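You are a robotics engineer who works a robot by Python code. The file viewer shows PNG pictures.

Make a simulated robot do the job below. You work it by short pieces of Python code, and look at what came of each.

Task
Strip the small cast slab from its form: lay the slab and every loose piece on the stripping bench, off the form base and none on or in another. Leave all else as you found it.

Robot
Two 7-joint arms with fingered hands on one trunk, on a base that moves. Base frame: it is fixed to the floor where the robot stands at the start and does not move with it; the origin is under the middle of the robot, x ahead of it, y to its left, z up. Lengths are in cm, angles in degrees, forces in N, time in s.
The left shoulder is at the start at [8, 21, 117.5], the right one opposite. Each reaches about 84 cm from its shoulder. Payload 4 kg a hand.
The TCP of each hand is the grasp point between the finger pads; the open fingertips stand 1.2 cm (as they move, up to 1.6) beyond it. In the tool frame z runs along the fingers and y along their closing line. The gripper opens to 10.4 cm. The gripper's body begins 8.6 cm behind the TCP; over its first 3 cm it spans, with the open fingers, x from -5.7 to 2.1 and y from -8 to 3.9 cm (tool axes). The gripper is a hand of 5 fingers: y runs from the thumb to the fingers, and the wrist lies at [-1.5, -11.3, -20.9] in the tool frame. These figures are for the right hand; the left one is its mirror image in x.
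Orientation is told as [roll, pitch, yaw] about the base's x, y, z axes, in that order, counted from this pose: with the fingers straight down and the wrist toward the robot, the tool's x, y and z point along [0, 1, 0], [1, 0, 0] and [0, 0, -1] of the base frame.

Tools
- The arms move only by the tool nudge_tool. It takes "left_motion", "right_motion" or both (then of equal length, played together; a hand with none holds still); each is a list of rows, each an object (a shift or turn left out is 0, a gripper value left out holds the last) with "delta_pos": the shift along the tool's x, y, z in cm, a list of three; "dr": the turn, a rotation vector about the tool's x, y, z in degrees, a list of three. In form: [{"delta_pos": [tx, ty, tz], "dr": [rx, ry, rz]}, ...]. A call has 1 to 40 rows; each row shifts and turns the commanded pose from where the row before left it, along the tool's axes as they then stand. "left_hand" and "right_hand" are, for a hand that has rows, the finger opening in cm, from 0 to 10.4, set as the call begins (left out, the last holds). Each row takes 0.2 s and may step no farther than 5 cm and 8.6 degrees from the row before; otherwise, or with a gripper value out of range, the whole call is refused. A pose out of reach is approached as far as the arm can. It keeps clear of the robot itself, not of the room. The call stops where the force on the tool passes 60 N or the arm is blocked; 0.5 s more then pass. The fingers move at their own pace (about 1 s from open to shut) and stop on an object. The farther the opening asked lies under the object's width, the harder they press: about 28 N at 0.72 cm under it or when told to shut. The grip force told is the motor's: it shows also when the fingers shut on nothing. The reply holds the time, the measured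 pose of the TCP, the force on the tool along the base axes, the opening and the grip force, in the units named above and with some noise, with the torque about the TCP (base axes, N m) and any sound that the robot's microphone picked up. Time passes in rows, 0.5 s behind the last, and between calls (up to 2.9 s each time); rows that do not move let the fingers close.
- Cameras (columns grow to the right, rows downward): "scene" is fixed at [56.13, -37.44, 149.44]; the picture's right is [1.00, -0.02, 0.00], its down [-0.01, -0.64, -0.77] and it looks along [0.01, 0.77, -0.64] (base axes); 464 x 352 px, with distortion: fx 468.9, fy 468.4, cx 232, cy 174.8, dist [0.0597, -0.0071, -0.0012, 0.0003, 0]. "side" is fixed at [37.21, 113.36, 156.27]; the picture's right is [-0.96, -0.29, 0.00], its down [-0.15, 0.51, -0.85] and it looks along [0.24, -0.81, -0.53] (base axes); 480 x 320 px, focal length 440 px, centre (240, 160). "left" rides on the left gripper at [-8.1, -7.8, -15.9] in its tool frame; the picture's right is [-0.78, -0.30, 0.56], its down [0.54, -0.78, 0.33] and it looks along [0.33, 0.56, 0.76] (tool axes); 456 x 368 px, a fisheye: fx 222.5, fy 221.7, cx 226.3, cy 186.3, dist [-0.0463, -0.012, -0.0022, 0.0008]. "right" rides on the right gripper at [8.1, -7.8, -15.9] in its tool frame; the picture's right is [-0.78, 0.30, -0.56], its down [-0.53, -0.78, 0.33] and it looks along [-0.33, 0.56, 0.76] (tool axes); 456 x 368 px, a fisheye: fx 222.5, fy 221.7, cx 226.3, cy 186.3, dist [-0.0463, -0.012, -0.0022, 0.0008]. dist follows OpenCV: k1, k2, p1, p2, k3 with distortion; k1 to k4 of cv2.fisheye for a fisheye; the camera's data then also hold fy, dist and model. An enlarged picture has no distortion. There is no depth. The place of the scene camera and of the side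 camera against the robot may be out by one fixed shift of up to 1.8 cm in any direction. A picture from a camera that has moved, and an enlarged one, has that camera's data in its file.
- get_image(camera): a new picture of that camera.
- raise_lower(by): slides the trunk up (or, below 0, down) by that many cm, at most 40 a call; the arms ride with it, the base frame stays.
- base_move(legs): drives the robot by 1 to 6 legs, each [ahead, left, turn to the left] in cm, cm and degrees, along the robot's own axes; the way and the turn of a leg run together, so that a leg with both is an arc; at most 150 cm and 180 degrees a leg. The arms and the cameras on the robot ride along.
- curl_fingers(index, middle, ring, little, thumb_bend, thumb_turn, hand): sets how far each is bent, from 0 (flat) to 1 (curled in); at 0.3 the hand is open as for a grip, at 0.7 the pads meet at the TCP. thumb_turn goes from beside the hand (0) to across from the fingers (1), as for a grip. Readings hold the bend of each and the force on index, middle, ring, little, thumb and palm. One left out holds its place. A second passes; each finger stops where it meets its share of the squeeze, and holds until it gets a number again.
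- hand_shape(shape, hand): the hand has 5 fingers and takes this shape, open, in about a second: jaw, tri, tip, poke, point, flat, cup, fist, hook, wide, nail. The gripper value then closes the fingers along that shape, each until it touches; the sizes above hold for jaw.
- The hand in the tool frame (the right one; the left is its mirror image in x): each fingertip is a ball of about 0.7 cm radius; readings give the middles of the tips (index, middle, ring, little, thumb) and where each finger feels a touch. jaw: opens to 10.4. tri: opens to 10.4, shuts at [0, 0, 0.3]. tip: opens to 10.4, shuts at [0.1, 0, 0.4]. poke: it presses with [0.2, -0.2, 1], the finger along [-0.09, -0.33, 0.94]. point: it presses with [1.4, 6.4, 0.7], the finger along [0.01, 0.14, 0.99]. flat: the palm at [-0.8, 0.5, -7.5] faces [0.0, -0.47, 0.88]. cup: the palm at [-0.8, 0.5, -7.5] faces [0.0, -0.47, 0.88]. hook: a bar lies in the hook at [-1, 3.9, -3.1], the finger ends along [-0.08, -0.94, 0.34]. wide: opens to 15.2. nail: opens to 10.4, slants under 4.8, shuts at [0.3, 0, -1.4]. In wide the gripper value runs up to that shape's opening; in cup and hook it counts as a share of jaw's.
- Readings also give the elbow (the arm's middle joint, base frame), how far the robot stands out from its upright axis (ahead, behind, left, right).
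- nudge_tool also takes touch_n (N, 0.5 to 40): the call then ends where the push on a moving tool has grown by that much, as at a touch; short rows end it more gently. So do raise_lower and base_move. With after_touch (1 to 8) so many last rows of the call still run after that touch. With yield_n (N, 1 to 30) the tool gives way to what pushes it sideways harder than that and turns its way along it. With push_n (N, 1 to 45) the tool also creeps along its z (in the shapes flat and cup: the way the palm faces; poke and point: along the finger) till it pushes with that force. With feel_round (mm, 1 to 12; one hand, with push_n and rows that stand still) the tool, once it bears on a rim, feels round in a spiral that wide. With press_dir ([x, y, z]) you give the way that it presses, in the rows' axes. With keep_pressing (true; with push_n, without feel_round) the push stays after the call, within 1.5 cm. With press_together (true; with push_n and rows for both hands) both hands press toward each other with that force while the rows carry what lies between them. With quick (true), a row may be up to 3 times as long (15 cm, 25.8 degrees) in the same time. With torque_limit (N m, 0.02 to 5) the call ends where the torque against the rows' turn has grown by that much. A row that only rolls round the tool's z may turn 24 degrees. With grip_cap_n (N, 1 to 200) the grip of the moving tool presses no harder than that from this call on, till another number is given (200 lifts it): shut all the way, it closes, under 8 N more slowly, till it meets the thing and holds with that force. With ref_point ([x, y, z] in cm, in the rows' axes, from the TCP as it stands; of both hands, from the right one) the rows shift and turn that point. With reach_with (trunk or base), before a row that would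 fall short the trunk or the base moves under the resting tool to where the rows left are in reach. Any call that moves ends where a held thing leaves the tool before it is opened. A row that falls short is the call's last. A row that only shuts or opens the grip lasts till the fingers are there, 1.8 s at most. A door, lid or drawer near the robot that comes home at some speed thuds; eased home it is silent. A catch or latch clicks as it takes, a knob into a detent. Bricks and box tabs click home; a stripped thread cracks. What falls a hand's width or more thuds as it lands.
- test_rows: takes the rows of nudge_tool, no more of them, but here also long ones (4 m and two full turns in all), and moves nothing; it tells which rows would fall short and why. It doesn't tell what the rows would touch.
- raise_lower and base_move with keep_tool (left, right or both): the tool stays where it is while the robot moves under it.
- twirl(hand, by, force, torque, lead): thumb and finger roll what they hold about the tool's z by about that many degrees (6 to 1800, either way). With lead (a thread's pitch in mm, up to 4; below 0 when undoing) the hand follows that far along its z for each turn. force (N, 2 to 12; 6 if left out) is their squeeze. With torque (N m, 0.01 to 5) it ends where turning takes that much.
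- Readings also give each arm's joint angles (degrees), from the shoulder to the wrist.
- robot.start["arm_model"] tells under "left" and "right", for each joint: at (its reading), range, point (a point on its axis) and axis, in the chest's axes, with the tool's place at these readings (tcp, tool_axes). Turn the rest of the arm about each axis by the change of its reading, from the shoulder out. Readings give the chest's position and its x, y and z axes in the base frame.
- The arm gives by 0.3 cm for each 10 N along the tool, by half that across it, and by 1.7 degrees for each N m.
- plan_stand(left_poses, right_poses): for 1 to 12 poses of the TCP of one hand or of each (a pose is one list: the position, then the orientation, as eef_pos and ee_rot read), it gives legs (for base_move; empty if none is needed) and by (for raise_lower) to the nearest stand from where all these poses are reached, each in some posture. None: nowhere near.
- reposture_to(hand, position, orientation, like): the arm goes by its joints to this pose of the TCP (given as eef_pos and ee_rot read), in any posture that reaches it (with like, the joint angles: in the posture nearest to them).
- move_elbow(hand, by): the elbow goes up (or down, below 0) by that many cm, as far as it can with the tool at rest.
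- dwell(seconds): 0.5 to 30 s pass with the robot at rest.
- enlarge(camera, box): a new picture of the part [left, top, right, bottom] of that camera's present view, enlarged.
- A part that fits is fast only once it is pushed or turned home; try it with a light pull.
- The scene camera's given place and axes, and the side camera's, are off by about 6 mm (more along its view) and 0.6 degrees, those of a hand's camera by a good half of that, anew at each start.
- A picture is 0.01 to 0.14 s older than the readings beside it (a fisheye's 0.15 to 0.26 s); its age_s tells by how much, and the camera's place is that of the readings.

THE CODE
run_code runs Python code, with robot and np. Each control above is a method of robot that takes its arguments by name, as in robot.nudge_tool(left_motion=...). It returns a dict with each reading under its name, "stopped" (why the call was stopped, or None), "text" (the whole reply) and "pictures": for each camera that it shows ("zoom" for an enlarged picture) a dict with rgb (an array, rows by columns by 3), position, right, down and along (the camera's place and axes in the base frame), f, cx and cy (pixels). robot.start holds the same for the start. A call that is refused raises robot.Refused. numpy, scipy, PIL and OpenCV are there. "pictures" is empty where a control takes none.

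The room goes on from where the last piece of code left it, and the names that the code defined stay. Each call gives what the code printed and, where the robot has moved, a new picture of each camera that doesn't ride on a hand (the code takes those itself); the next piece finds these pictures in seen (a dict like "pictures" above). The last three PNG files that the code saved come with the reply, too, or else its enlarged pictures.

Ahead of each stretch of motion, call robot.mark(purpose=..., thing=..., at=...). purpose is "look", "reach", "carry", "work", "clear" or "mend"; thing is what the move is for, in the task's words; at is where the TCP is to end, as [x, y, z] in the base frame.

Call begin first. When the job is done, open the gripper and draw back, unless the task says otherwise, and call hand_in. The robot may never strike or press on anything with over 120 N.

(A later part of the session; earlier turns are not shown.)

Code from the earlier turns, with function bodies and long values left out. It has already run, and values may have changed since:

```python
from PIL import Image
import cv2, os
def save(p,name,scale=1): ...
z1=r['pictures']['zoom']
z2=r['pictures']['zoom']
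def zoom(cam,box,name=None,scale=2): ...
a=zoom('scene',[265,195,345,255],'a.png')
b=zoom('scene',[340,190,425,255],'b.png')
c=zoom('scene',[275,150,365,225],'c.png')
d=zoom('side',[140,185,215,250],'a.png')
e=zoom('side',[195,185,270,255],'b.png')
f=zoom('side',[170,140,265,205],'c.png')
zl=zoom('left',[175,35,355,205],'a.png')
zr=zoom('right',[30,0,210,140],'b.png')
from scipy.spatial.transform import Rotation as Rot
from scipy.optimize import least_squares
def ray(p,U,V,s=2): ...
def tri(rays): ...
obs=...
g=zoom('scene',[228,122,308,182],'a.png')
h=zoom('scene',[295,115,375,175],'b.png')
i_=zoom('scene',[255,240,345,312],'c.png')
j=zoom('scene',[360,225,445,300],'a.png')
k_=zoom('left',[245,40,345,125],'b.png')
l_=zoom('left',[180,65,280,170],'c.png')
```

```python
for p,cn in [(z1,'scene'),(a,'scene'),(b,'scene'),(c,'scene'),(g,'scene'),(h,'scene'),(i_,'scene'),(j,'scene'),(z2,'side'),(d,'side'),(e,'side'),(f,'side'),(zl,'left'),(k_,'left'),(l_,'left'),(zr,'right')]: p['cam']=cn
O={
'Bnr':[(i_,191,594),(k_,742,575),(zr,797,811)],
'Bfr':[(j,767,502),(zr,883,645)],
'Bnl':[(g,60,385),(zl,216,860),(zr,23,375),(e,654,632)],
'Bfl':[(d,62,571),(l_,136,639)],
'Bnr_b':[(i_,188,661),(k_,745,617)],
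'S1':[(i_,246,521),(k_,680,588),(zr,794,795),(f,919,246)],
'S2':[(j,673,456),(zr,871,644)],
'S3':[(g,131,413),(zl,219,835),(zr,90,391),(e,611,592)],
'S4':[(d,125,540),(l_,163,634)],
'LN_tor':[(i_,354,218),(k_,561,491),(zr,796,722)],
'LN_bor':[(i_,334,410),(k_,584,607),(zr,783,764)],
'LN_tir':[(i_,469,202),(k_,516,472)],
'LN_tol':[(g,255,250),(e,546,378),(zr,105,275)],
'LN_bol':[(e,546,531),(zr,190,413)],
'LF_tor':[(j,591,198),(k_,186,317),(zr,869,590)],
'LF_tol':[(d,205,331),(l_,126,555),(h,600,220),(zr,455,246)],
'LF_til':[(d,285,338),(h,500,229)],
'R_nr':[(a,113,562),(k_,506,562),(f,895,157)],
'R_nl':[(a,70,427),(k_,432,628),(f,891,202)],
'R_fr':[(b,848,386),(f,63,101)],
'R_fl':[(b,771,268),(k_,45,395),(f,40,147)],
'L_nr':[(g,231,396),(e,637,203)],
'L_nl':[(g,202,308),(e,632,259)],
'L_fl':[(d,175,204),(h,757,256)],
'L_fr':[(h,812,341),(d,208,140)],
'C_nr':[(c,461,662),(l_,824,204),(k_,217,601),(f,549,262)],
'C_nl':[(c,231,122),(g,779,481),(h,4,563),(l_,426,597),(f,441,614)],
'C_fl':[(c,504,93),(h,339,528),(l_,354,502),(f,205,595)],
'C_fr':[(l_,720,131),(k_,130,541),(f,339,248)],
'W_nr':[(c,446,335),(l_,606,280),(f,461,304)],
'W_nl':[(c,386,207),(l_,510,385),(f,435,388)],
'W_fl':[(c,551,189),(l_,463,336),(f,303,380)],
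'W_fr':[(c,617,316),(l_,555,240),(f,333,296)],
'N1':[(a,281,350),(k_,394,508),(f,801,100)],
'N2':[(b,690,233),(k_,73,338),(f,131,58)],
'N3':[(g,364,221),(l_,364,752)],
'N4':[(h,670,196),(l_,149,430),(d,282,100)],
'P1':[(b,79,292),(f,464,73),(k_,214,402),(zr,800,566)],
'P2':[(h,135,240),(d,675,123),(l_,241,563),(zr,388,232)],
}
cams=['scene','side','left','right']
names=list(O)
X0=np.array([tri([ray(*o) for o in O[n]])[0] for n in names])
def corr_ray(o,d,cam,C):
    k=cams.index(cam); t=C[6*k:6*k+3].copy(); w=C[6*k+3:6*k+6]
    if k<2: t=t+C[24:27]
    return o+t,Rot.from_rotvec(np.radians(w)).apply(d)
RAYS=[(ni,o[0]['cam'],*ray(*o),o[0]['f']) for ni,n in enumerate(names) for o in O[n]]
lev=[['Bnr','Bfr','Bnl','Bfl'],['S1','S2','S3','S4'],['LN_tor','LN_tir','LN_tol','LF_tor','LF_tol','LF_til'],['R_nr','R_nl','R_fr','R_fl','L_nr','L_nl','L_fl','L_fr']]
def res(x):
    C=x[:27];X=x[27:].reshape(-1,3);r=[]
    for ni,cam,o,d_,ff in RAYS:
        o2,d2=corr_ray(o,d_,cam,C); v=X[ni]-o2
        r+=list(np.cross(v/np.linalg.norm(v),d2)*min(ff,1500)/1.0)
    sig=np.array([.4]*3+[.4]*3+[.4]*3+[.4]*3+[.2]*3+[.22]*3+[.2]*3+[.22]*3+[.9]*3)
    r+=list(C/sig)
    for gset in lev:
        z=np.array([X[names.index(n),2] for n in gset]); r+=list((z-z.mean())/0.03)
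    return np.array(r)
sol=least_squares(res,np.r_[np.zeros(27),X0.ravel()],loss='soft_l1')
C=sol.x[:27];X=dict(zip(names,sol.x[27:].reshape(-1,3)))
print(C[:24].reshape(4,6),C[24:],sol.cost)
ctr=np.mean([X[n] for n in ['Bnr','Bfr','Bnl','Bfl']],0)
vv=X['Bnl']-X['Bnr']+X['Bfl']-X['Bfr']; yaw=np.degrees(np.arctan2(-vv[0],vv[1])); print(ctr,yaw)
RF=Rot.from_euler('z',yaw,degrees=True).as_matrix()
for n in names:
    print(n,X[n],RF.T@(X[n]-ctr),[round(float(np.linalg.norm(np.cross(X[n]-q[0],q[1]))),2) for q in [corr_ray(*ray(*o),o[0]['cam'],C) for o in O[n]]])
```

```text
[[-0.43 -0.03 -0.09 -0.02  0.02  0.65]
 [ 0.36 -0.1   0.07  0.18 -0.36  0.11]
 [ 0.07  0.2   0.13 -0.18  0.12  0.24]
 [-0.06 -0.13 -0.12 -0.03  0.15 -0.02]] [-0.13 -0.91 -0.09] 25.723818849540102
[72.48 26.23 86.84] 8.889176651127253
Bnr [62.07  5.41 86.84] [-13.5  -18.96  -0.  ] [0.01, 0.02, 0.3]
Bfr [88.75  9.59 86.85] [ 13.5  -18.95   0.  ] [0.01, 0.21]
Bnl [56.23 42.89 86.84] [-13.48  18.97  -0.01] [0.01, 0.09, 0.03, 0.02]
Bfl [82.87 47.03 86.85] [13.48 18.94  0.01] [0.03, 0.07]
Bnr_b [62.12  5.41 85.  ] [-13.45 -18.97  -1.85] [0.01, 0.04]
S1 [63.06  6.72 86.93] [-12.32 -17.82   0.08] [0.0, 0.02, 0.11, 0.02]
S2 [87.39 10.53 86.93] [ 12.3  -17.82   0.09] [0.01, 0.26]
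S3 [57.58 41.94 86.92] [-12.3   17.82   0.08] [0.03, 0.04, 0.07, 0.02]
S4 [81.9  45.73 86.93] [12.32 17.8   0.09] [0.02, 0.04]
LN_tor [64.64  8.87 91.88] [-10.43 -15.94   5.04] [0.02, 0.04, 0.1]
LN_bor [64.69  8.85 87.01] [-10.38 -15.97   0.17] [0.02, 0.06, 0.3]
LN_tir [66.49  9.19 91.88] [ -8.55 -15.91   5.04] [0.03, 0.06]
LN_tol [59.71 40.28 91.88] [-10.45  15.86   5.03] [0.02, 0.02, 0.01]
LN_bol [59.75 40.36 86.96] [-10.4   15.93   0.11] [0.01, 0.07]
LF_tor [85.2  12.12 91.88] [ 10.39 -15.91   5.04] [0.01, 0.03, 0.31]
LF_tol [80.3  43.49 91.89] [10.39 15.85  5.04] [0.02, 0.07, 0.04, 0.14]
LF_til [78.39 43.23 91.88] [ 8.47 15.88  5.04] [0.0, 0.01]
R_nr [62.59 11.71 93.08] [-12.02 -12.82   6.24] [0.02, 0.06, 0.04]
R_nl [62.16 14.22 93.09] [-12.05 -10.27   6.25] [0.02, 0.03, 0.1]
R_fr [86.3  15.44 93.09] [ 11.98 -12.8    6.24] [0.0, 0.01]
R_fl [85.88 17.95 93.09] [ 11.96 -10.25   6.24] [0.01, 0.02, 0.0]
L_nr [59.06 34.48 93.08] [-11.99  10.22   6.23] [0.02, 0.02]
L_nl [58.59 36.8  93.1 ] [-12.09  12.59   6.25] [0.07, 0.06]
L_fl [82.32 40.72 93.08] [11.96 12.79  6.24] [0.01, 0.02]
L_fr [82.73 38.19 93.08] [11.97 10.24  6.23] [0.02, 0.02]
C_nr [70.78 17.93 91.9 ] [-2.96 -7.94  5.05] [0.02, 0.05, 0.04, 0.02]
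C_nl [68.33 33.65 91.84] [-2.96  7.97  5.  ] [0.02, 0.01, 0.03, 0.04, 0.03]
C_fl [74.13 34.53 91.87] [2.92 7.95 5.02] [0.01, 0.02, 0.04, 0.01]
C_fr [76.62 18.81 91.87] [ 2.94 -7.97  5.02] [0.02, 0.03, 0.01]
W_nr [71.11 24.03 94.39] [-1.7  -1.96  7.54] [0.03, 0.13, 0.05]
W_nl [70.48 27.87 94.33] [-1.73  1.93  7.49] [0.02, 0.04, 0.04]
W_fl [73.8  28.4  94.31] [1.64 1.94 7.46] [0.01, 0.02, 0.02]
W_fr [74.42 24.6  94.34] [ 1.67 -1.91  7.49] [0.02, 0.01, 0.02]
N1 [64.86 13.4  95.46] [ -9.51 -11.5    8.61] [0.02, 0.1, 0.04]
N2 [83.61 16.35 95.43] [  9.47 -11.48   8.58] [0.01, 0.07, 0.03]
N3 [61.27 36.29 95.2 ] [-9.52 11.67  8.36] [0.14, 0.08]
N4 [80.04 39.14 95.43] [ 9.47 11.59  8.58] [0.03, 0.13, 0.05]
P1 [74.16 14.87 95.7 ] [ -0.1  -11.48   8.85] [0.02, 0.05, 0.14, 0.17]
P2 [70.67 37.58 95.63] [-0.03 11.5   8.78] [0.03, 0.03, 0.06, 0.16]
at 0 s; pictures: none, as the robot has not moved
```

```python
def cray(p,U,V,s=2,cam=None):
    return corr_ray(*ray(p,U,V,s),cam or p['cam'],C)
def onz(p,U,V,z,s=2,cam=None):
    o,d_=cray(p,U,V,s,cam); return o+d_*(z-o[2])/d_[2]
def toF(P): return RF.T@(np.array(P)-ctr)
def F(u,v,w): return ctr+RF@np.array([u,v,w],float)
S0=robot.start['pictures']
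print('bench',[onz(S0['scene'],*q,85,1,'scene') for q in [(172,63),(384,47),(208,350),(222,350),(463,131)]])
print('bench',[onz(S0['side'],*q,85,1,'side') for q in [(304,101),(140,94),(297,319),(1,262)]])
# wings
for nm,ob in {'N1 v+':[(a,255,232),(k_,347,520),(f,793,103)],'N1 v-':[(a,312,385),(k_,433,442),(f,808,50)],'N2 v+':[(b,655,125),(k_,38,346),(f,116,59)],'N2 v-':[(b,742,258),(k_,99,282),(f,144,8)],
 'N3 v+':[(g,347,135),(l_,305,762),(e,522,162)],'N3 v-':[(g,385,232),(l_,388,688),(e,540,90)],'N4 v+':[(h,643,112),(l_,104,438),(d,263,106)],'N4 v-':[(h,705,207),(l_,168,375),(d,298,34)],
 'blk1 top nr':[(a,203,505),(k_,465,524),(f,851,127)],'blk1 top nl':[(a,160,374),(k_,401,588),(f,845,169)],'blk1 top fl':[(a,339,352),(f,750,164)],
 'slab at core nl':[(c,223,189),(g,767,561),(l_,455,625)],'slab at core nr':[(l_,847,247),(k_,234,636)],
 'core in fl':[(c,466,134),(l_,393,495),(h,291,576)],'core in nl':[(c,303,151),(l_,438,547),(h,92,597)],'core in nr':[(c,508,611),(l_,772,219),(f,498,283)],
 }.items():
    P,er=tri([cray(*o) for o in ob]); print(nm,toF(P),er)
print('hub top edges',[toF(onz(a,*q,86.84+8.3)) for q in [(223,375),(333,375)]])
print('pin head',[toF(onz(h,*q,86.84+8.7)) for q in [(72,240),(196,243)]])
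```

```text
bench [array([38.48, 89.86, 85.  ]), array([103.53,  99.74,  85.  ]), array([52.22, -1.82, 85.  ]), array([54.28, -1.83, 85.  ]), array([110.55,  53.94,  85.  ])]
bench [array([ 59.58, -45.71,  85.  ]), array([124.59, -34.3 ,  85.  ]), array([43.52, 55.66, 85.  ]), array([110.01,  59.35,  85.  ])]
N1 v+ [ -9.51 -10.07   9.43] [0.07, 0.08, 0.09]
N1 v- [ -9.55 -13.02   9.4 ] [0.09, 0.12, 0.06]
N2 v+ [  9.4  -10.09   9.42] [0.08, 0.11, 0.07]
N2 v- [  9.36 -13.03   9.42] [0.12, 0.14, 0.07]
N3 v+ [-9.48 12.96  9.39] [0.06, 0.07, 0.05]
N3 v- [-9.51  9.96  9.39] [0.1, 0.11, 0.06]
N4 v+ [ 9.39 12.91  9.47] [0.04, 0.05, 0.03]
N4 v- [9.41 9.92 9.4 ] [0.11, 0.12, 0.07]
blk1 top nr [-10.75 -12.74   7.14] [0.05, 0.05, 0.01]
blk1 top nl [-10.84 -10.35   7.2 ] [0.02, 0.02, 0.01]
blk1 top fl [ -8.23 -10.32   7.19] [0.02, 0.02]
slab at core nl [-2.98  7.97  3.26] [0.06, 0.04, 0.08]
slab at core nr [-42.44   4.45  39.16] [0.0, 0.0]
core in fl [1.72 6.79 5.03] [0.03, 0.03, 0.02]
core in nl [-1.76  6.73  5.07] [0.03, 0.02, 0.01]
core in nr [-1.73 -6.8   5.01] [0.01, 0.01, 0.01]
hub top edges [array([-10.29, -11.51,   8.3 ]), array([ -8.81, -11.75,   8.3 ])]
pin head [array([-1.03, 11.83,  8.7 ]), array([ 1.02, 11.41,  8.7 ])]
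at 0 s; pictures: none, as the robot has not moved
```

```python
AM=robot.start['arm_model']
R0=np.array([[0,1,0],[1,0,0],[0,0,-1.]]).T
def Rrpy(rpy): return Rot.from_euler('xyz',rpy,degrees=True).as_matrix()@R0
def rpyR(R): return Rot.from_matrix(R@R0.T).as_euler('xyz',degrees=True)
def rod(ax,t):
    ax=ax/np.linalg.norm(ax);K=np.array([[0,-ax[2],ax[1]],[ax[2],0,-ax[0]],[-ax[1],ax[0],0]]);return np.eye(3)+np.sin(t)*K+(1-np.cos(t))*K@K
def fk(hand,q,full=False):
    m=AM[hand];R=np.eye(3);t=np.zeros(3);pts=[];axs=[]
    for i in range(7):
        p=np.array(m['point'][i]);ax=np.array(m['axis'][i])
        pts.append(R@p+t);axs.append(R@ax)
        Ri=rod(ax,np.radians(q[i]-m['at'][i]));t=R@(p-Ri@p)+t;R=R@Ri
    P=R@np.array(m['tcp'])+t;RR=R@np.array(m['tool_axes']).T
    return (P,RR,np.array(pts),np.array(axs)) if full else (P,RR)
def ik(hand,P,R,q0,it=60):
    rg=np.array(AM[hand]['range']);q=np.array(q0,float);mid=rg.mean(1);hw=(rg[:,1]-rg[:,0])/2
    for _ in range(it):
        p,r,pts,axs=fk(hand,q,True)
        e=np.r_[P-p,20*Rot.from_matrix(R@r.T).as_rotvec()]
        J=np.vstack([np.cross(axs,p-pts).T,20*axs.T])
        Ji=J.T@np.linalg.inv(J@J.T+1.0*np.eye(6))
        gr=-((q-mid)/hw)**5*0.3
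        dq=Ji@e+(np.eye(7)-np.linalg.pinv(J)@J)@gr
        dq=np.degrees(dq);dq*=min(1,20/np.abs(dq).max());q=np.clip(q+dq,rg[:,0],rg[:,1])
    p,r,pts,axs=fk(hand,q,True)
    return q,np.linalg.norm(P-p)+20*np.linalg.norm(Rot.from_matrix(R@r.T).as_rotvec()),np.min(np.minimum(q-rg[:,0],rg[:,1]-q)),pts[3]
tests=[('right',0,-11.5,7.5,0),('right',0,-11.5,6,90),('right',9.5,-11.5,8.5,0),('right',9.5,-11.5,8.5,90),('right',-9.5,-11.5,8.5,0),('right',-9.5,-11.5,8.5,90),('right',0,0,6,0),('right',0,-7.4,4.3,90),('right',9.5,0,4,0),('right',-9.5,0,4,0),('right',18,0,2,0),('right',-18,0,2,0),('right',0,-30,0,90),('right',-10,-45,0,90),('right',8,-45,0,0),('right',-15,-30,0,0),('right',0,-11,2,90),('right',0,-11,12,90)]
for su,sz in [(-54,130),(-54,138),(-50,130),(-50,138),(-50,144)]:
    print(su,sz)
    out=[]
    for hand,u,v,w,yw in tests:
        P=np.array([u-su,v,86.84+w-sz]);q,er,mg,el=ik(hand,P,Rrpy([0,0,yw]),[-20,40,10,90,0,-60,0])
        out.append(f'{er:.0f}/{mg:.0f}')
    print(out)
```

```text
-54 130
['0/38', '0/32', '0/45', '0/14', '0/32', '0/34', '0/41', '0/33', '0/51', '0/37', '1/0', '0/35', '0/26', '0/20', '0/40', '0/38', '0/33', '0/33']
-54 138
['0/53', '0/34', '0/58', '19/0', '0/44', '0/27', '0/54', '0/38', '0/37', '0/50', '27/0', '0/49', '1/0', '0/2', '0/19', '0/52', '0/36', '0/32']
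-50 130
['0/36', '0/33', '0/41', '0/30', '0/27', '0/33', '0/38', '0/33', '0/49', '0/34', '0/31', '0/33', '0/27', '0/21', '0/52', '0/33', '0/32', '0/35']
-50 138
['0/51', '0/32', '0/54', '0/24', '0/38', '0/20', '0/51', '0/35', '0/51', '0/48', '0/3', '0/47', '0/28', '0/22', '0/36', '0/45', '0/35', '0/32']
-50 144
['0/62', '0/37', '0/59', '2/0', '0/48', '0/25', '0/61', '0/42', '0/37', '0/58', '28/0', '0/57', '5/0', '10/0', '0/14', '0/47', '0/35', '0/33']
at 0 s; pictures: none, as the robot has not moved
```

```python
ST={'r':robot.start}
def upd(r,show=True,hands=('left','right')):
    ST['r']=r
    if show:
        print('t',r['t'],'stopped',r['stopped'])
        for hd in hands:
            print(' ',hd,'F-pos',toF(r[hd+'_eef_pos']),'rot',np.array(r[hd+'_ee_rot']),'force',RF.T@np.array(r[hd+'_wrist_force']),'mom',RF.T@np.array(r[hd+'_moment']),'w',r[hd+'_width'],'grip',r[hd+'_finger_force'],r[hd+'_finger forces'],'q',r[hd+'_joint angles'])
        ex=[l for l in r['text'].split('\n') if not any(l.startswith(s) for s in('left_','right_','t:','trunk travel','robot x','stands out','chest '))]
        if ex: print('  >>',' | '.join(ex))
    return r
tgt=F(-50,0,0)[:2]; cur=np.array(robot.start['robot x, y, heading'][:2]); th=np.radians(yaw)
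dd=Rot.from_euler('z',-th/2).apply(np.r_[tgt-cur,0])[:2]/np.sinc(th/2/np.pi); print(dd)
robot.mark(purpose='reach',thing='pins of the form',at=list(F(-5,-5.4,28.7)))
upd(robot.raise_lower(by=14))
r=upd(robot.base_move(legs=[[float(dd[0]),float(dd[1]),float(yaw)]]))
print(r['text'])
```

```text
[24.6  16.35]
t 2.3 stopped None
  left F-pos [-33.45  11.19  37.  ] rot [-0.1  0.1  0. ] force [ 0.32 -0.56  0.1 ] mom [0.   0.02 0.  ] w 10.34 grip 0.2 [0.0, 0.1, 0.0, 0.1, 0.1, 0.0] q [71.0, 72.2, -35.6, 121.5, 74.5, -115.4, 28.6]
  right F-pos [-31.9  -26.99  28.67] rot [-0.1  0.3  0. ] force [-0.27  0.85  0.5 ] mom [-0.03  0.01  0.01] w 10.37 grip 0.0 [0.0, 0.0, 0.0, 0.1, 0.0, 0.1] q [-48.1, 46.2, 23.1, 113.5, -35.8, -115.3, -1.3]
t 4.9 stopped None
  left F-pos [-11.82  31.64  37.14] rot [0.  0.3 9.1] force [-0.34 -0.86 -0.6 ] mom [-0.01  0.02 -0.01] w 10.34 grip 0.1 [0.0, 0.0, 0.0, 0.0, 0.0, 0.0] q [71.0, 72.3, -35.5, 121.6, 74.7, -115.5, 28.7]
  right F-pos [-4.35 -5.68 28.85] rot [-0.1  0.2  9.1] force [ 0.12 -0.52 -0.2 ] mom [ 0.01 -0.03  0.01] w 10.37 grip 0.1 [0.0, 0.1, 0.0, 0.0, 0.0, 0.0] q [-48.0, 46.3, 23.1, 113.6, -35.8, -115.4, -1.4]
t: 4.9
left_eef_pos: [55.91, 55.66, 123.98]
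left_ee_rot: [0.0, 0.3, 9.1]
left_wrist_force: [-0.2, -0.9, -0.6]
left_moment: [-0.01, 0.02, -0.01]
left_width: 10.34
left_finger_force: 0.1
left_shape: jaw
left_bend: [0.3, 0.3, 0.3, 0.3, 0.3, 0.97]
left_finger forces: [0.0, 0.0, 0.0, 0.0, 0.0, 0.0]
left_fingertips: [[-0.62, 5.74, 0.26], [1.04, 5.89, 0.39], [2.79, 6.02, -0.04], [4.34, 5.71, -1.94], [-0.04, -5.91, 0.21]]
left_joint angles: [71.0, 72.3, -35.5, 121.6, 74.7, -115.5, 28.7]
left_elbow: [31.82, 67.83, 121.03]
right_eef_pos: [69.06, 19.95, 115.69]
right_ee_rot: [-0.1, 0.2, 9.1]
right_wrist_force: [0.2, -0.5, -0.2]
right_moment: [0.01, -0.03, 0.01]
right_width: 10.37
right_finger_force: 0.1
right_shape: jaw
right_bend: [0.3, 0.3, 0.3, 0.3, 0.3, 0.97]
right_finger forces: [0.0, 0.1, 0.0, 0.0, 0.0, 0.0]
right_fingertips: [[0.67, 5.8, 0.34], [-1.07, 5.93, 0.39], [-2.8, 5.87, -0.03], [-4.31, 5.68, -1.88], [-0.05, -5.91, 0.15]]
right_joint angles: [-48.0, 46.3, 23.1, 113.6, -35.8, -115.4, -1.4]
right_elbow: [45.5, 16.04, 109.25]
trunk travel left (down, up): [-68.9, 15.1]
robot x, y, heading: [23.66, 18.02, 9.3]
stands out: [52.8, 27.0, 55.6, 29.9]
chest position: [23.89, 18.32, 131.45]
chest axes: [[0.9874, 0.1585, -0.0024], [-0.1585, 0.9874, -0.0017], [0.0021, 0.0021, 1.0]]
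at 5 s; pictures: scene, side
```

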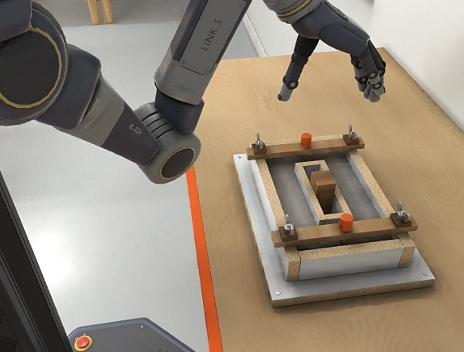

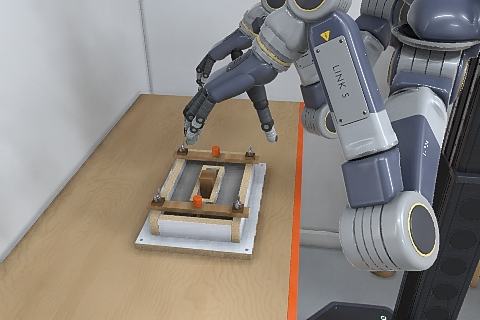

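```python
def proj(p,P,cam=None,corr=True):
    cam=cam or p.get('cam'); P=np.atleast_2d(P).astype(float)
    o=np.array(p['position'],float);M=np.array([p['right'],p['down'],p['along']],float)
    if corr and cam in('scene','side'):
        k=cams.index(cam);o=o+C[6*k:6*k+3]+C[24:27];M=Rot.from_rotvec(np.radians(C[6*k+3:6*k+6])).apply(M)
    Q=(P-o)@M.T
    K=np.array([[p['f'],0,p['cx']],[0,p.get('fy',p['f']),p['cy']],[0,0,1.]])
    if p.get('model')=='fisheye':
        return cv2.fisheye.projectPoints(Q[None],np.zeros(3),np.zeros(3),K,np.array(p['dist'],float))[0][0]
    if p.get('dist') is not None:
        return cv2.projectPoints(Q,np.zeros(3),np.zeros(3),K,np.array(p['dist'],float))[0][:,0]
    return np.c_[Q[:,0]/Q[:,2]*K[0,0]+K[0,2],Q[:,1]/Q[:,2]*K[1,1]+K[1,2]]
def look(cam,Pf=None,rad=None,name='a.png',marks=None,scale=2):
    p=robot.get_image(camera=cam)['pictures'][cam];p['cam']=cam
    if Pf is not None:
        P=F(*Pf);uv=proj(p,P)[0];dist=np.linalg.norm(P-np.array(p['position']));hw=rad/dist*p['f']
        H,W=p['rgb'].shape[:2]
        box=[max(0,uv[0]-hw),max(0,uv[1]-hw*H/W),min(W,uv[0]+hw),min(H,uv[1]+hw*H/W)]
        p=robot.enlarge(camera=cam,box=[int(round(x)) for x in box])['pictures']['zoom'];p['cam']=cam
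    im=np.array(Image.fromarray(p['rgb']).resize((p['rgb'].shape[1]*scale,p['rgb'].shape[0]*scale),Image.LANCZOS))
    if marks is not None:
        for uv in proj(p,np.array([F(*m) for m in marks])):
            U,V=(uv+0.5)*scale-0.5
            if abs(U)<5000 and abs(V)<5000: cv2.circle(im,(int(round(U)),int(round(V))),3,(0,255,0),-1)
    if name: Image.fromarray(im).save(name)
    return p
MK=[(su*10.4,sv*15.9,5.04) for su in(-1,1) for sv in(-1,1)]+[(su*2.95,sv*7.95,5.04) for su in(-1,1) for sv in(-1,1)]+[(su*12,sv*v_,6.24) for su in(-1,1) for sv in(-1,1) for v_ in (10.24,12.8)]+[(0,11.5,8.8),(0,-11.5,8.8)]+[(su*12.3,sv*17.8,.08) for su in(-1,1) for sv in(-1,1)]
r1=look('right',(0,0,5),22,'a.png',MK); l1=look('left',(0,0,5),22,'b.png',MK); look('right',name='c.png');
```

```text
at 5 s; pictures: a.png, b.png, c.png
```

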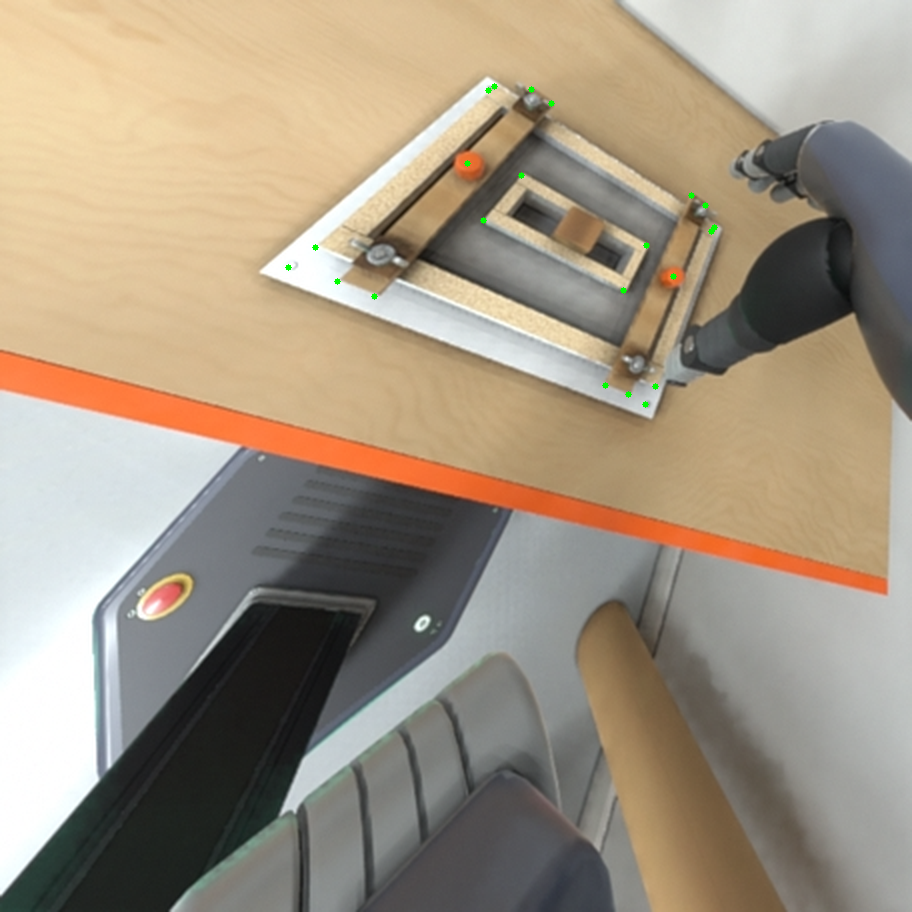

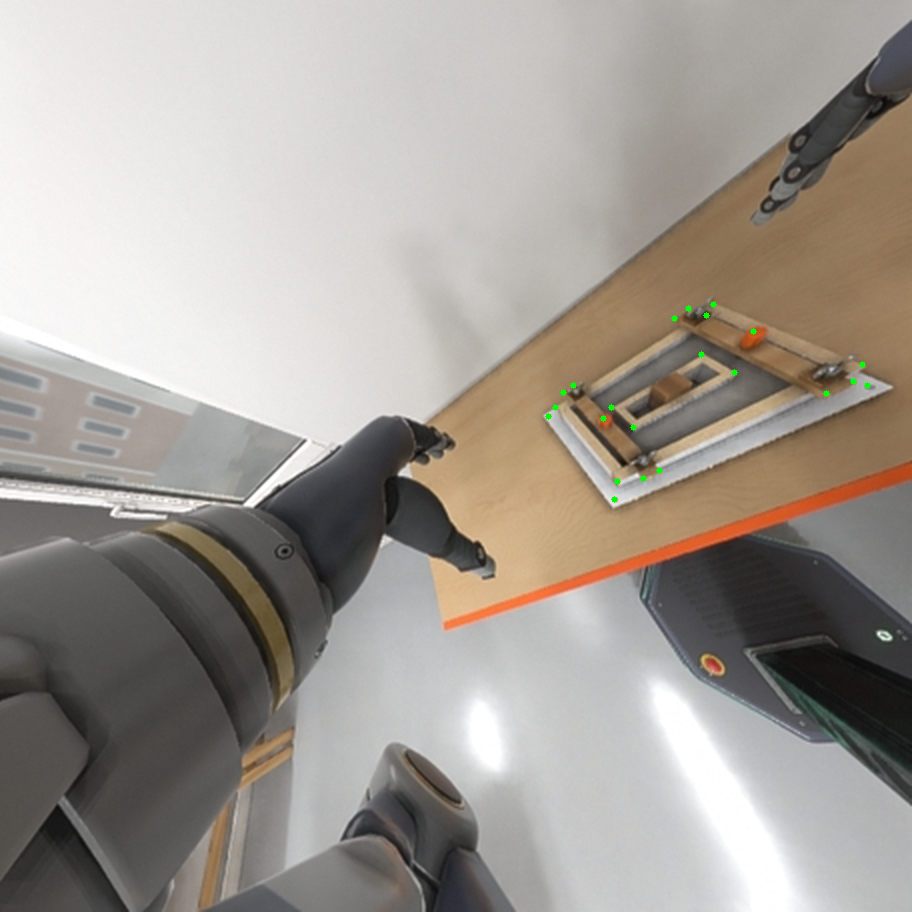

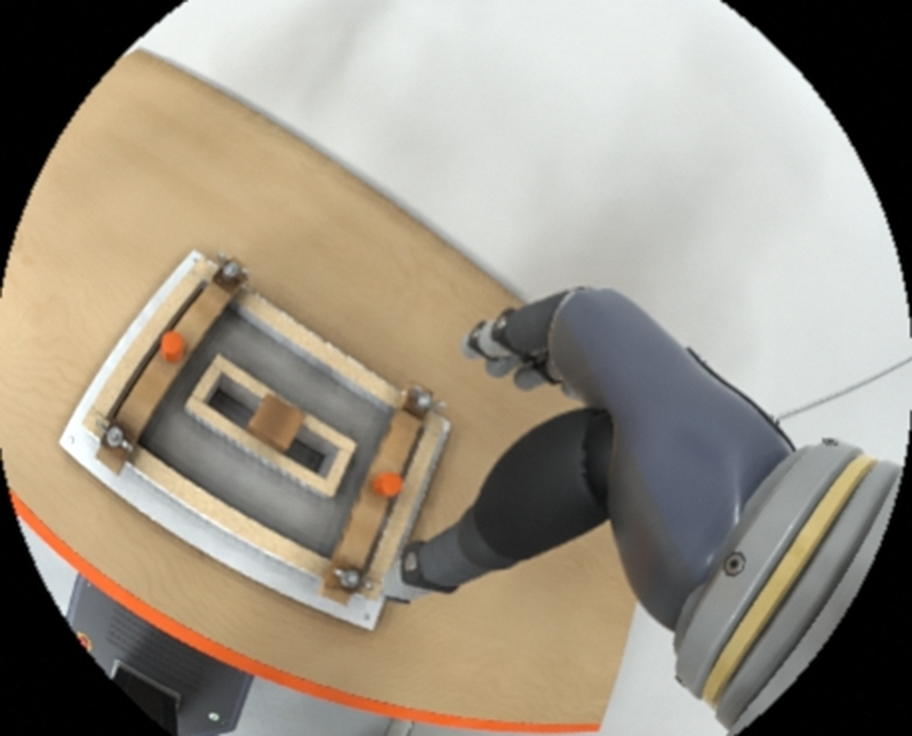

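```python
r2=look('right',(0,0,4),8,'a.png'); r3=look('right',(-9,11.5,6),6,'b.png'); r4=look('right',(-8,-11.5,6),6,'c.png')
```

```text
at 5 s; pictures: a.png, b.png, c.png
```

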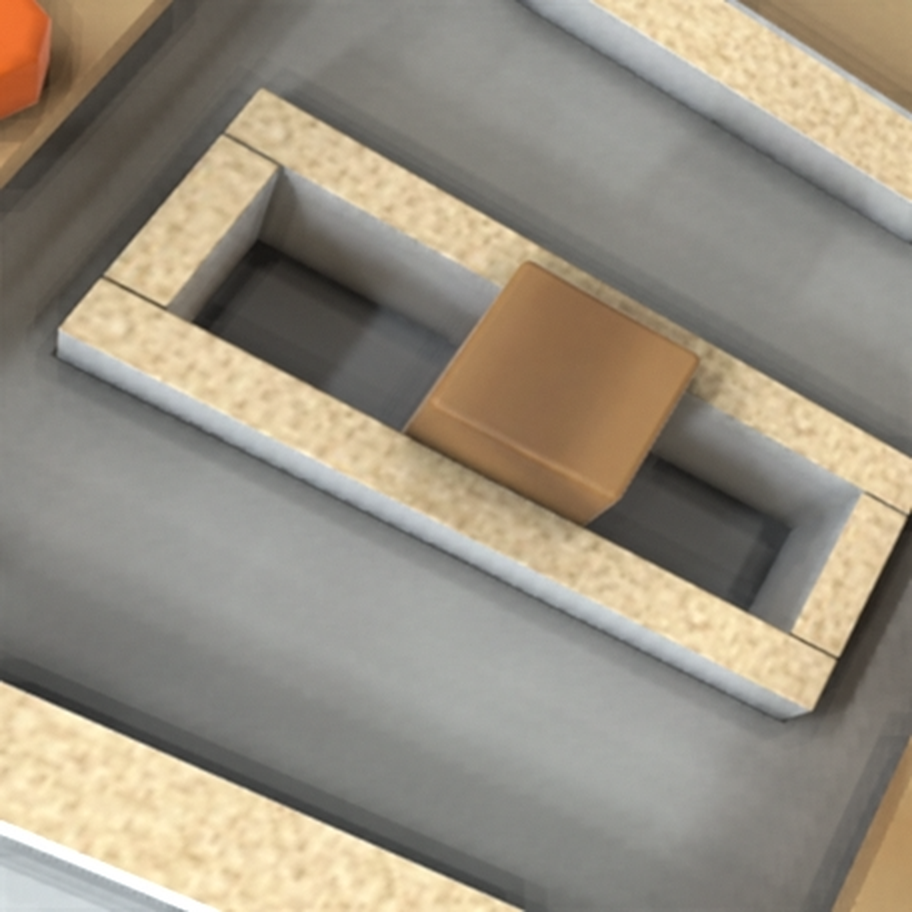

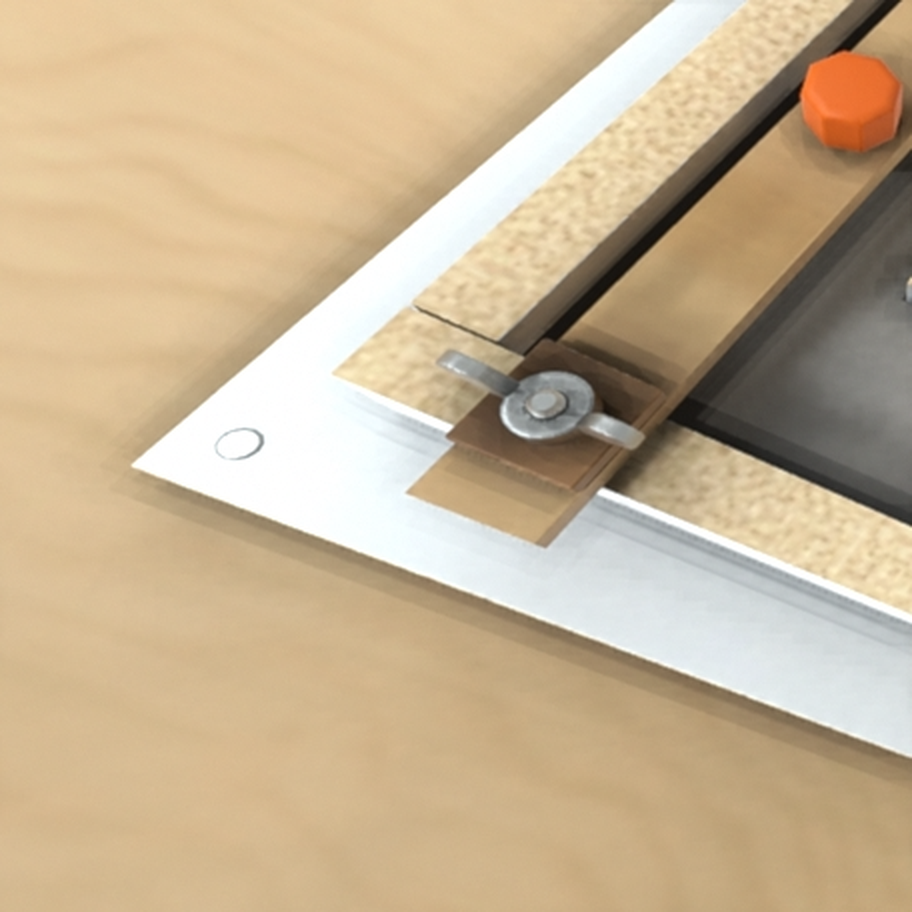

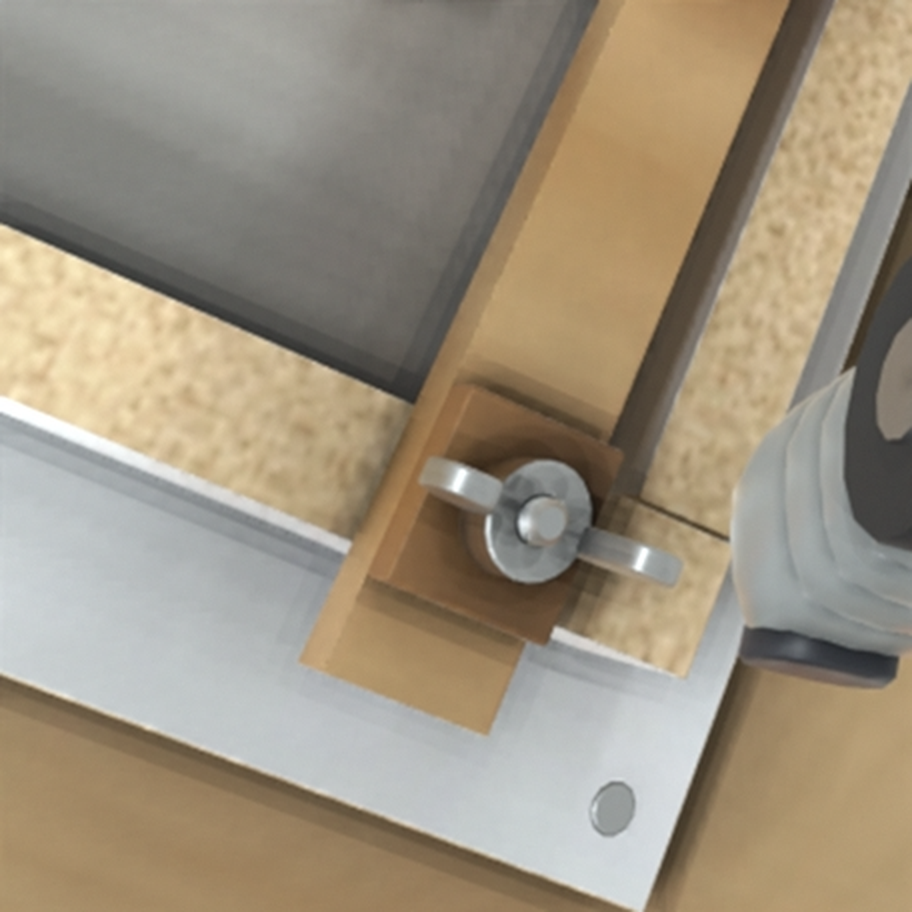

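```python
XF={n:toF(X[n]) for n in names}
OBS=[(o[0],XF[n],o[1],o[2]) for n in names for o in O[n] if n not in('N3','P1','P2','L_nl') and o[0] is not zr]
OBS+=[(zr,XF[n],U,V) for n,U,V in [('Bnl',23,375),('S3',90,391),('LN_tol',105,275),('S1',794,795)]]
OBS+=[(r2,XF['C_fl'],261,88),(r2,XF['C_nl'],58,331),(r2,XF['C_nr'],811,711),(r3,XF['Bnl'],132,467),(r3,XF['S3'],238,443),(r3,XF['LN_tol'],332,374),(r3,XF['L_nr'],545,547),(r4,XF['S1'],612,808),(r4,XF['LN_tor'],686,678),(r4,XF['R_nr'],489,735),(r4,XF['N1'],545,522)]
def camfix(p,x):
    cam=p['cam'];k=cams.index(cam);o=np.array(p['position'],float);M=np.array([p['right'],p['down'],p['along']],float)
    t=x[6*k:6*k+3];w=x[6*k+3:6*k+6]
    o=o+M.T@t+(x[24:27] if k<2 else 0);M=(M.T@Rot.from_rotvec(np.radians(w)).as_matrix()).T
    q=dict(p);q['position']=o;q['right'],q['down'],q['along']=M;return q
def refit():
    global CX,ctr,yaw,RF,SC
    def res(x):
        Rf=Rot.from_euler('z',x[30],degrees=True).as_matrix();r=[]
        for p,Pf,U,V in OBS:
            o,d_=ray(camfix(p,x),U,V);v=x[27:30]+x[31]*Rf@np.array(Pf)-o
            r+=list(np.cross(v,d_)/0.05)
        sig=np.array([.4]*12+[.2]*3+[.22]*3+[.2]*3+[.22]*3+[.9]*3)
        return np.r_[r,x[:27]/sig]
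    s=least_squares(res,np.r_[np.zeros(27),ctr,yaw,1.0],loss='soft_l1');CX=s.x[:27];ctr=s.x[27:30];yaw=s.x[30];SC=s.x[31]
    RF=Rot.from_euler('z',yaw,degrees=True).as_matrix()
    print('ctr',ctr,'yaw',round(yaw,2),'scale',round(SC,4),'cost',round(s.cost,1));print(CX[:24].reshape(4,6),CX[24:])
    print('sd',np.sqrt(np.diag(np.linalg.inv(s.jac.T@s.jac)))[27:])
refit()
_proj=proj
def proj(p,P,cam=None): return _proj(camfix(p,CX),P,corr=False)
def cray(p,U,V,s=2): return ray(camfix(p,CX),U,V,s)
def onw(p,U,V,w,s=2):
    o,d_=cray(p,U,V,s); return toF(o+d_*(ctr[2]+w-o[2])/d_[2])
def triF(*obs):
    P,er=tri([cray(*o) for o in obs]);return toF(P),er
# ---- path helpers (poses in the form's frame)
def ori(hand,yw=0,lean=0,pitch=0):
    # yw: + turns the wrist outward; lean: + leans the hand to the index side (about the closing line); pitch about tool x
    s=1 if hand=='right' else -1
    return RF@Rot.from_euler('z',s*yw,degrees=True).as_matrix()@R0@Rot.from_euler('y',-s*lean,degrees=True).as_matrix()@Rot.from_euler('x',pitch,degrees=True).as_matrix()
def pose(hand):
    r=ST['r'];return np.array(r[hand+'_eef_pos'],float),Rrpy(r[hand+'_ee_rot'])
def dense(start,wps,blend):
    Ps=[start[0]]+[F(*w[0]) for w in wps];Rs=[start[1]]
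    for w in wps: Rs.append(w[1] if len(w)>1 and w[1] is not None else Rs[-1])
    n=len(Ps)-1
    ln=[max(np.linalg.norm(Ps[i+1]-Ps[i]),np.degrees(np.linalg.norm(Rot.from_matrix(Rs[i].T@Rs[i+1]).as_rotvec()))*0.55,1e-6) for i in range(n)]
    S=np.r_[0,np.cumsum(ln)]
    def lin(s):
        i=min(max(np.searchsorted(S,s,'right')-1,0),n-1);t=(s-S[i])/ln[i]
        return Ps[i]+t*(Ps[i+1]-Ps[i]),Rs[i]@Rot.from_rotvec(t*Rot.from_matrix(Rs[i].T@Rs[i+1]).as_rotvec()).as_matrix()
    def mix(A,B,t): return A[0]+t*(B[0]-A[0]),A[1]@Rot.from_rotvec(t*Rot.from_matrix(A[1].T@B[1]).as_rotvec()).as_matrix()
    def at(s):
        for i in range(1,n):
            bl=wps[i-1][2] if len(wps[i-1])>2 else blend
            b1=min(bl,ln[i-1]*0.5);b2=min(bl,ln[i]*0.5)
            if b1>0 and b2>0 and S[i]-b1<s<S[i]+b2:
                t=(s-S[i]+b1)/(b1+b2);A=lin(S[i]-b1);B=(Ps[i],Rs[i]);Cc=lin(S[i]+b2)
                return mix(mix(A,B,t),mix(B,Cc,t),t)
        return lin(s)
    return at,S[-1]
def profile(L,vmax,v0,v1,acc=1.0):
    s=[0.]
    while s[-1]<L:
        v=min(vmax,np.sqrt(v0**2+2*acc*s[-1]),np.sqrt(v1**2+2*acc*max(L-s[-1]-v1,0)));s.append(s[-1]+v)
    return np.array(s)/s[-1]
def rows_of(poses):
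    rows=[]
    for (p0,r0),(p1,r1_) in zip(poses[:-1],poses[1:]):
        rows.append({'delta_pos':[float(x) for x in r0.T@(p1-p0)],'dr':[float(x) for x in np.degrees(Rot.from_matrix(r0.T@r1_).as_rotvec())]})
    return rows
def plan(left=None,right=None,vmax=4.0,v0=1.0,v1=0.7,blend=4,hold=0,pre=0):
    D={hd:dense(pose(hd),w,blend) for hd,w in(('left',left),('right',right)) if w}
    L=max(x[1] for x in D.values());ts=profile(L,vmax,v0,v1);out={}
    for hd,(at,l) in D.items():
        z=lambda k:[{'delta_pos':[0,0,0]} for _ in range(k)]
        out[hd+'_motion']=z(pre)+rows_of([at(t*l) for t in ts])+z(hold)
    return out
def go(left=None,right=None,vmax=4.0,v0=1.0,v1=0.7,blend=4,hold=0,pre=0,test=False,**kw):
    m=plan(left,right,vmax,v0,v1,blend,hold,pre)
    if test:
        t=robot.test_rows(**m);print(len(list(m.values())[0]),'rows;',t['text'][-600:]);return
    return upd(robot.nudge_tool(**m,**kw),hands=[k.split('_')[0] for k in m])
print(RF.T@ori('right',0,30),RF.T@ori('left',0,30),sep='\n')
```

```text
ctr [72.52 26.1  87.07] yaw 8.54 scale 0.9989 cost 33.6
[[-0.99  0.06  0.07 -0.01 -0.26 -0.16]
 [-0.61 -0.27  0.18 -0.11 -0.03  0.45]
 [-0.44 -0.01 -0.03  0.05  0.24 -0.03]
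 [-0.04  0.02  0.17 -0.19 -0.15  0.22]] [ 0.13 -0.95  0.07]
sd [0.18 0.21 0.21 0.09 0.  ]
[[ 0.    1.   -0.  ]
 [ 0.87 -0.   -0.5 ]
 [-0.5   0.   -0.87]]
[[ 0.    1.    0.  ]
 [ 0.87 -0.    0.5 ]
 [ 0.5   0.   -0.87]]
at 5 s; pictures: none, as the robot has not moved
```

```python
robot.mark(purpose='reach',thing='orange pins',at=list(F(0,-11.5,7.6)))
r=upd(robot.hand_shape(shape='tip',hand='right'),False)
r=upd(robot.hand_shape(shape='tip',hand='left'))
print(r['right_fingertips'],r['right_bend'],r['left_fingertips'])
look('right',name='a.png');
```

```text
t 6.7 stopped None
  left F-pos [-12.08  31.68  36.94] rot [0.  0.2 9.1] force [-0.67 -0.41 -0.3 ] mom [-0.02 -0.04 -0.04] w 10.34 grip 0.0 [0.0, 0.0, 0.0, 0.0, 0.1, 0.1] q [71.0, 72.3, -35.5, 121.5, 74.6, -115.5, 28.7]
  right F-pos [-4.37 -5.59 28.63] rot [-0.1  0.2  9.1] force [ 0.13 -1.13  0.  ] mom [ 0.01  0.03 -0.01] w 10.39 grip 0.0 [0.1, 0.0, 0.0, 0.1, 0.0, 0.0] q [-48.0, 46.3, 23.1, 113.5, -35.8, -115.3, -1.3]
[[-0.05, 5.78, 0.23], [-0.92, -0.27, -4.66], [-2.52, -0.71, -5.48], [-3.65, -0.78, -6.12], [0.01, -5.98, 0.21]] [0.3, 0.93, 0.95, 0.96, 0.3, 0.97] [[0.11, 5.77, 0.32], [0.9, -0.3, -4.64], [2.47, -0.62, -5.35], [3.61, -0.97, -5.72], [-0.04, -5.91, 0.21]]
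at 7 s; pictures: scene, side, a.png
```

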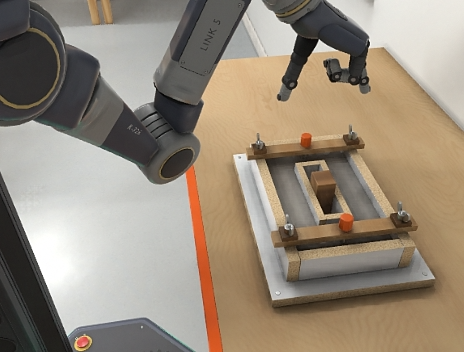

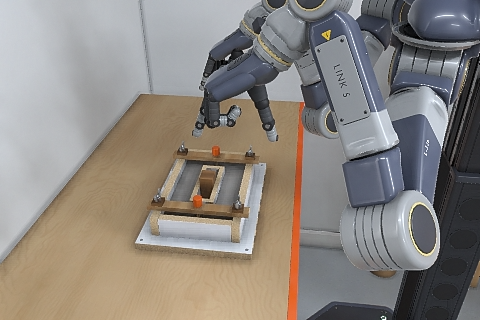

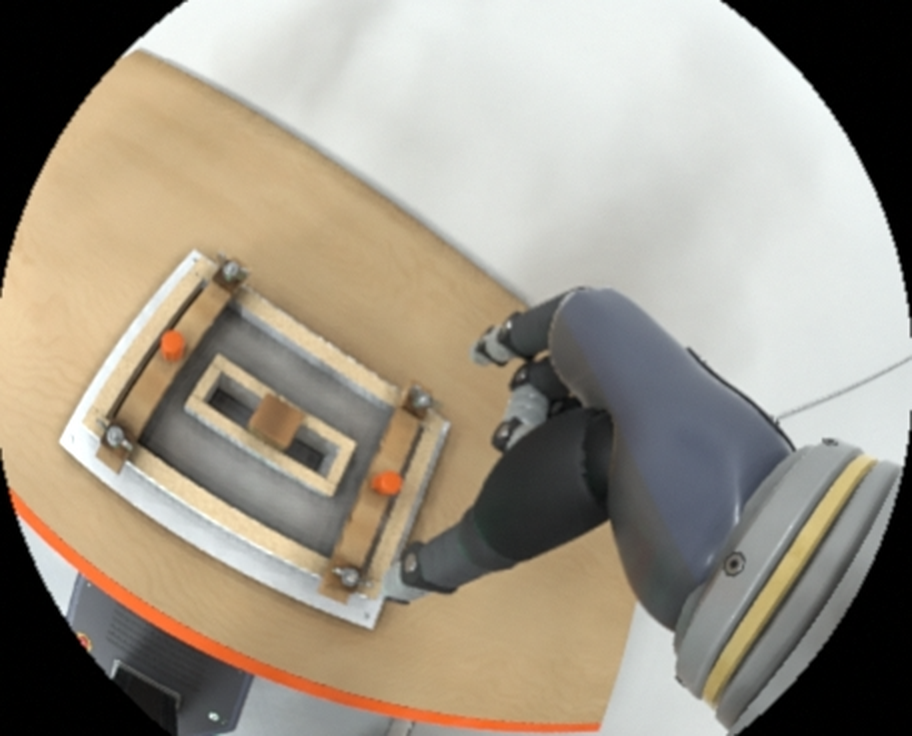

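```python
def chk(hand,Pf,R,q0=None,dz=0):
    r=ST['r'];cp=np.array(r['chest position'])+[0,0,dz];A=np.array(r['chest axes']).T
    best=None
    for q_ in ([q0] if q0 is not None else [r[hand+'_joint angles'],[20,40,-10,90,0,-60,0] if hand=='left' else [-20,40,10,90,0,-60,0]]):
        q,er,mg,el=ik(hand,A.T@(F(*Pf)-cp),A.T@R,q_)
        if best is None or (er<0.3 and (mg>best[2] or best[1]>0.3)): best=(q,er,mg,toF(cp+A@el))
    return best
for Pf,o in [((0,-11.5,7.8),(0,-35)),((0,-11.5,16),(0,-35)),((-17,-27,-.6),(0,48)),((-17,-40,-.6),(0,48)),((-10,-50,-.6),(0,48)),((-5,-27,-.6),(0,48)),((5,-27,-.6),(0,48)),((5,-27,-.6),(45,48)),((5,-27,-.6),(90,48)),((12,-27,-.6),(45,48)),((12,-27,-.6),(90,48)),((0,-50,-.6),(45,48)),((8,-39,2.5),(0,0)),((-9,-50,0),(90,0)),((-9,-40,2),(90,0)),((-18,-24,2),(90,0))]:
    q,er,mg,el=chk('right',Pf,ori('right',*o));print(Pf,o,round(er,1),round(mg),q.round(),el.round())
```

```text
(0, -11.5, 7.8) (0, -35) 0.0 45 [-13.   8.  21.  98.  33. -70.   2.] [-39. -20.  14.]
(0, -11.5, 16) (0, -35) 0.0 31 [ -3.  15.  12. 107.  30. -84.  11.] [-36. -21.  15.]
(-17, -27, -0.6) (0, 48) 0.0 42 [-24. -24.  -6. 104. -62. -72.  29.] [-54. -28.  18.]
(-17, -40, -0.6) (0, 48) 0.0 37 [  2. -29.   8. 106. -49. -38.   6.] [-58. -21.  19.]
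(-10, -50, -0.6) (0, 48) 0.0 55 [  7.  -8.  25.  92. -19. -30. -34.] [-47. -20.  15.]
(-5, -27, -0.6) (0, 48) 0.0 49 [-21.  -3.   1.  89. -56. -66.  18.] [-45. -23.  15.]
(5, -27, -0.6) (0, 48) 0.0 59 [-35.  17.  29.  70. -62. -56.  11.] [-36. -17.  15.]
(5, -27, -0.6) (45, 48) 0.0 61 [-31.   0.  39.  86.  12. -30. -77.] [-43. -21.  14.]
(5, -27, -0.6) (90, 48) 0.0 28 [  46.   16.  -24.   70.   64.  -69. -144.] [-37. -27.  15.]
(12, -27, -0.6) (45, 48) 0.0 70 [  7.  14.  -1.  72.  10. -28. -73.] [-36. -22.  15.]
(12, -27, -0.6) (90, 48) 0.0 28 [  41.   30.  -31.   53.   74.  -60. -144.] [-32. -31.  18.]
(0, -50, -0.6) (45, 48) 0.0 41 [  46.   13.    4.   73.   52.  -54. -131.] [-38. -25.  15.]
(8, -39, 2.5) (0, 0) 0.0 49 [ 15.  31.  20.  68.  11. -66. -36.] [-28. -24.  18.]
(-9, -50, 0) (90, 0) 0.0 17 [  63.   58.  -60.   27.   79.  -98. -130.] [-31. -44.  28.]
(-9, -40, 2) (90, 0) 0.0 24 [  75.   55.  -80.   60.   91.  -91. -107.] [-37. -45.  27.]
(-18, -24, 2) (90, 0) 2.6 0 [   7.    3.   24.  100.   35. -115. -107.] [-41. -21.  14.]
at 7 s; pictures: none, as the robot has not moved
```

```python
def tcp_for(Pf,R,off=(0,0,0.3)): return toF(F(*Pf)-R@np.array(off))
RgR,RgL=ori('right',0,-35),ori('left',0,-35)
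pR=tcp_for((0,-11.5,7.65),RgR);pL=tcp_for((0,11.5,7.65),RgL)
up=np.array([0,0,1.])
wR=[(pR+[0,-2,9],RgR),(pR+3*up,RgR)];wL=[(pL+[0,2,9],RgL),(pL+3*up,RgL)]
go(left=wL,right=wR,test=True)
robot.mark(purpose='reach',thing='orange pins',at=list(F(*pR)))
go(left=wL,right=wR,left_hand=4.6,right_hand=4.6)
r5=look('right',(0,-11.5,8),7,'a.png',MK);l5=look('left',(0,11.5,8),7,'b.png',MK)
print(ST['r']['right_fingertips'],ST['r']['left_fingertips'])
```

```text
12 rows; every row is in reach
left fingertips at the last pose, as now bent (base frame): [[76.4, 38.3, 97.9], [69.9, 40.9, 101.3], [69.2, 42.5, 101.0], [68.8, 43.6, 100.7], [64.8, 36.6, 97.9]]
right fingertips at the last pose, as now bent (base frame): [[80.0, 15.4, 97.8], [74.5, 11.0, 101.3], [74.3, 9.2, 101.1], [74.4, 7.9, 100.9], [68.3, 13.7, 97.8]]
t 10.4 stopped None
  left F-pos [ 0.01 11.62 10.95] rot [-34.9   0.    8.9] force [ 0.07 -0.21  0.1 ] mom [ 0.03 -0.03 -0.04] w 4.48 grip 0.0 [0.0, 0.1, 0.0, 0.0, 0.0, 0.0] q [67.3, 26.7, -77.1, 101.5, 45.5, -60.2, 25.7]
  right F-pos [  0.01 -11.65  10.71] rot [34.9  0.1  8.3] force [ 0.01 -0.61  0.6 ] mom [ 0.01  0.01 -0.01] w 4.35 grip 0.0 [0.0, 0.0, 0.0, 0.1, 0.1, 0.0] q [-49.7, 19.1, 68.4, 102.5, 22.8, -81.7, -7.0]
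  >> left joints allow a turn about the tool's z of: [180.0, -150.0] | right joints allow a turn about the tool's z of: [210.0, -180.0]
[[0.01, 2.81, 0.39], [-0.92, -0.27, -4.66], [-2.52, -0.71, -5.48], [-3.6, -0.85, -6.15], [-0.08, -3.08, 0.35]] [[0.01, 3.05, 0.4], [0.92, -0.42, -4.64], [2.43, -0.72, -5.48], [3.65, -0.79, -6.1], [-0.03, -3.05, 0.35]]
at 10 s; pictures: scene, side, a.png, b.png
```

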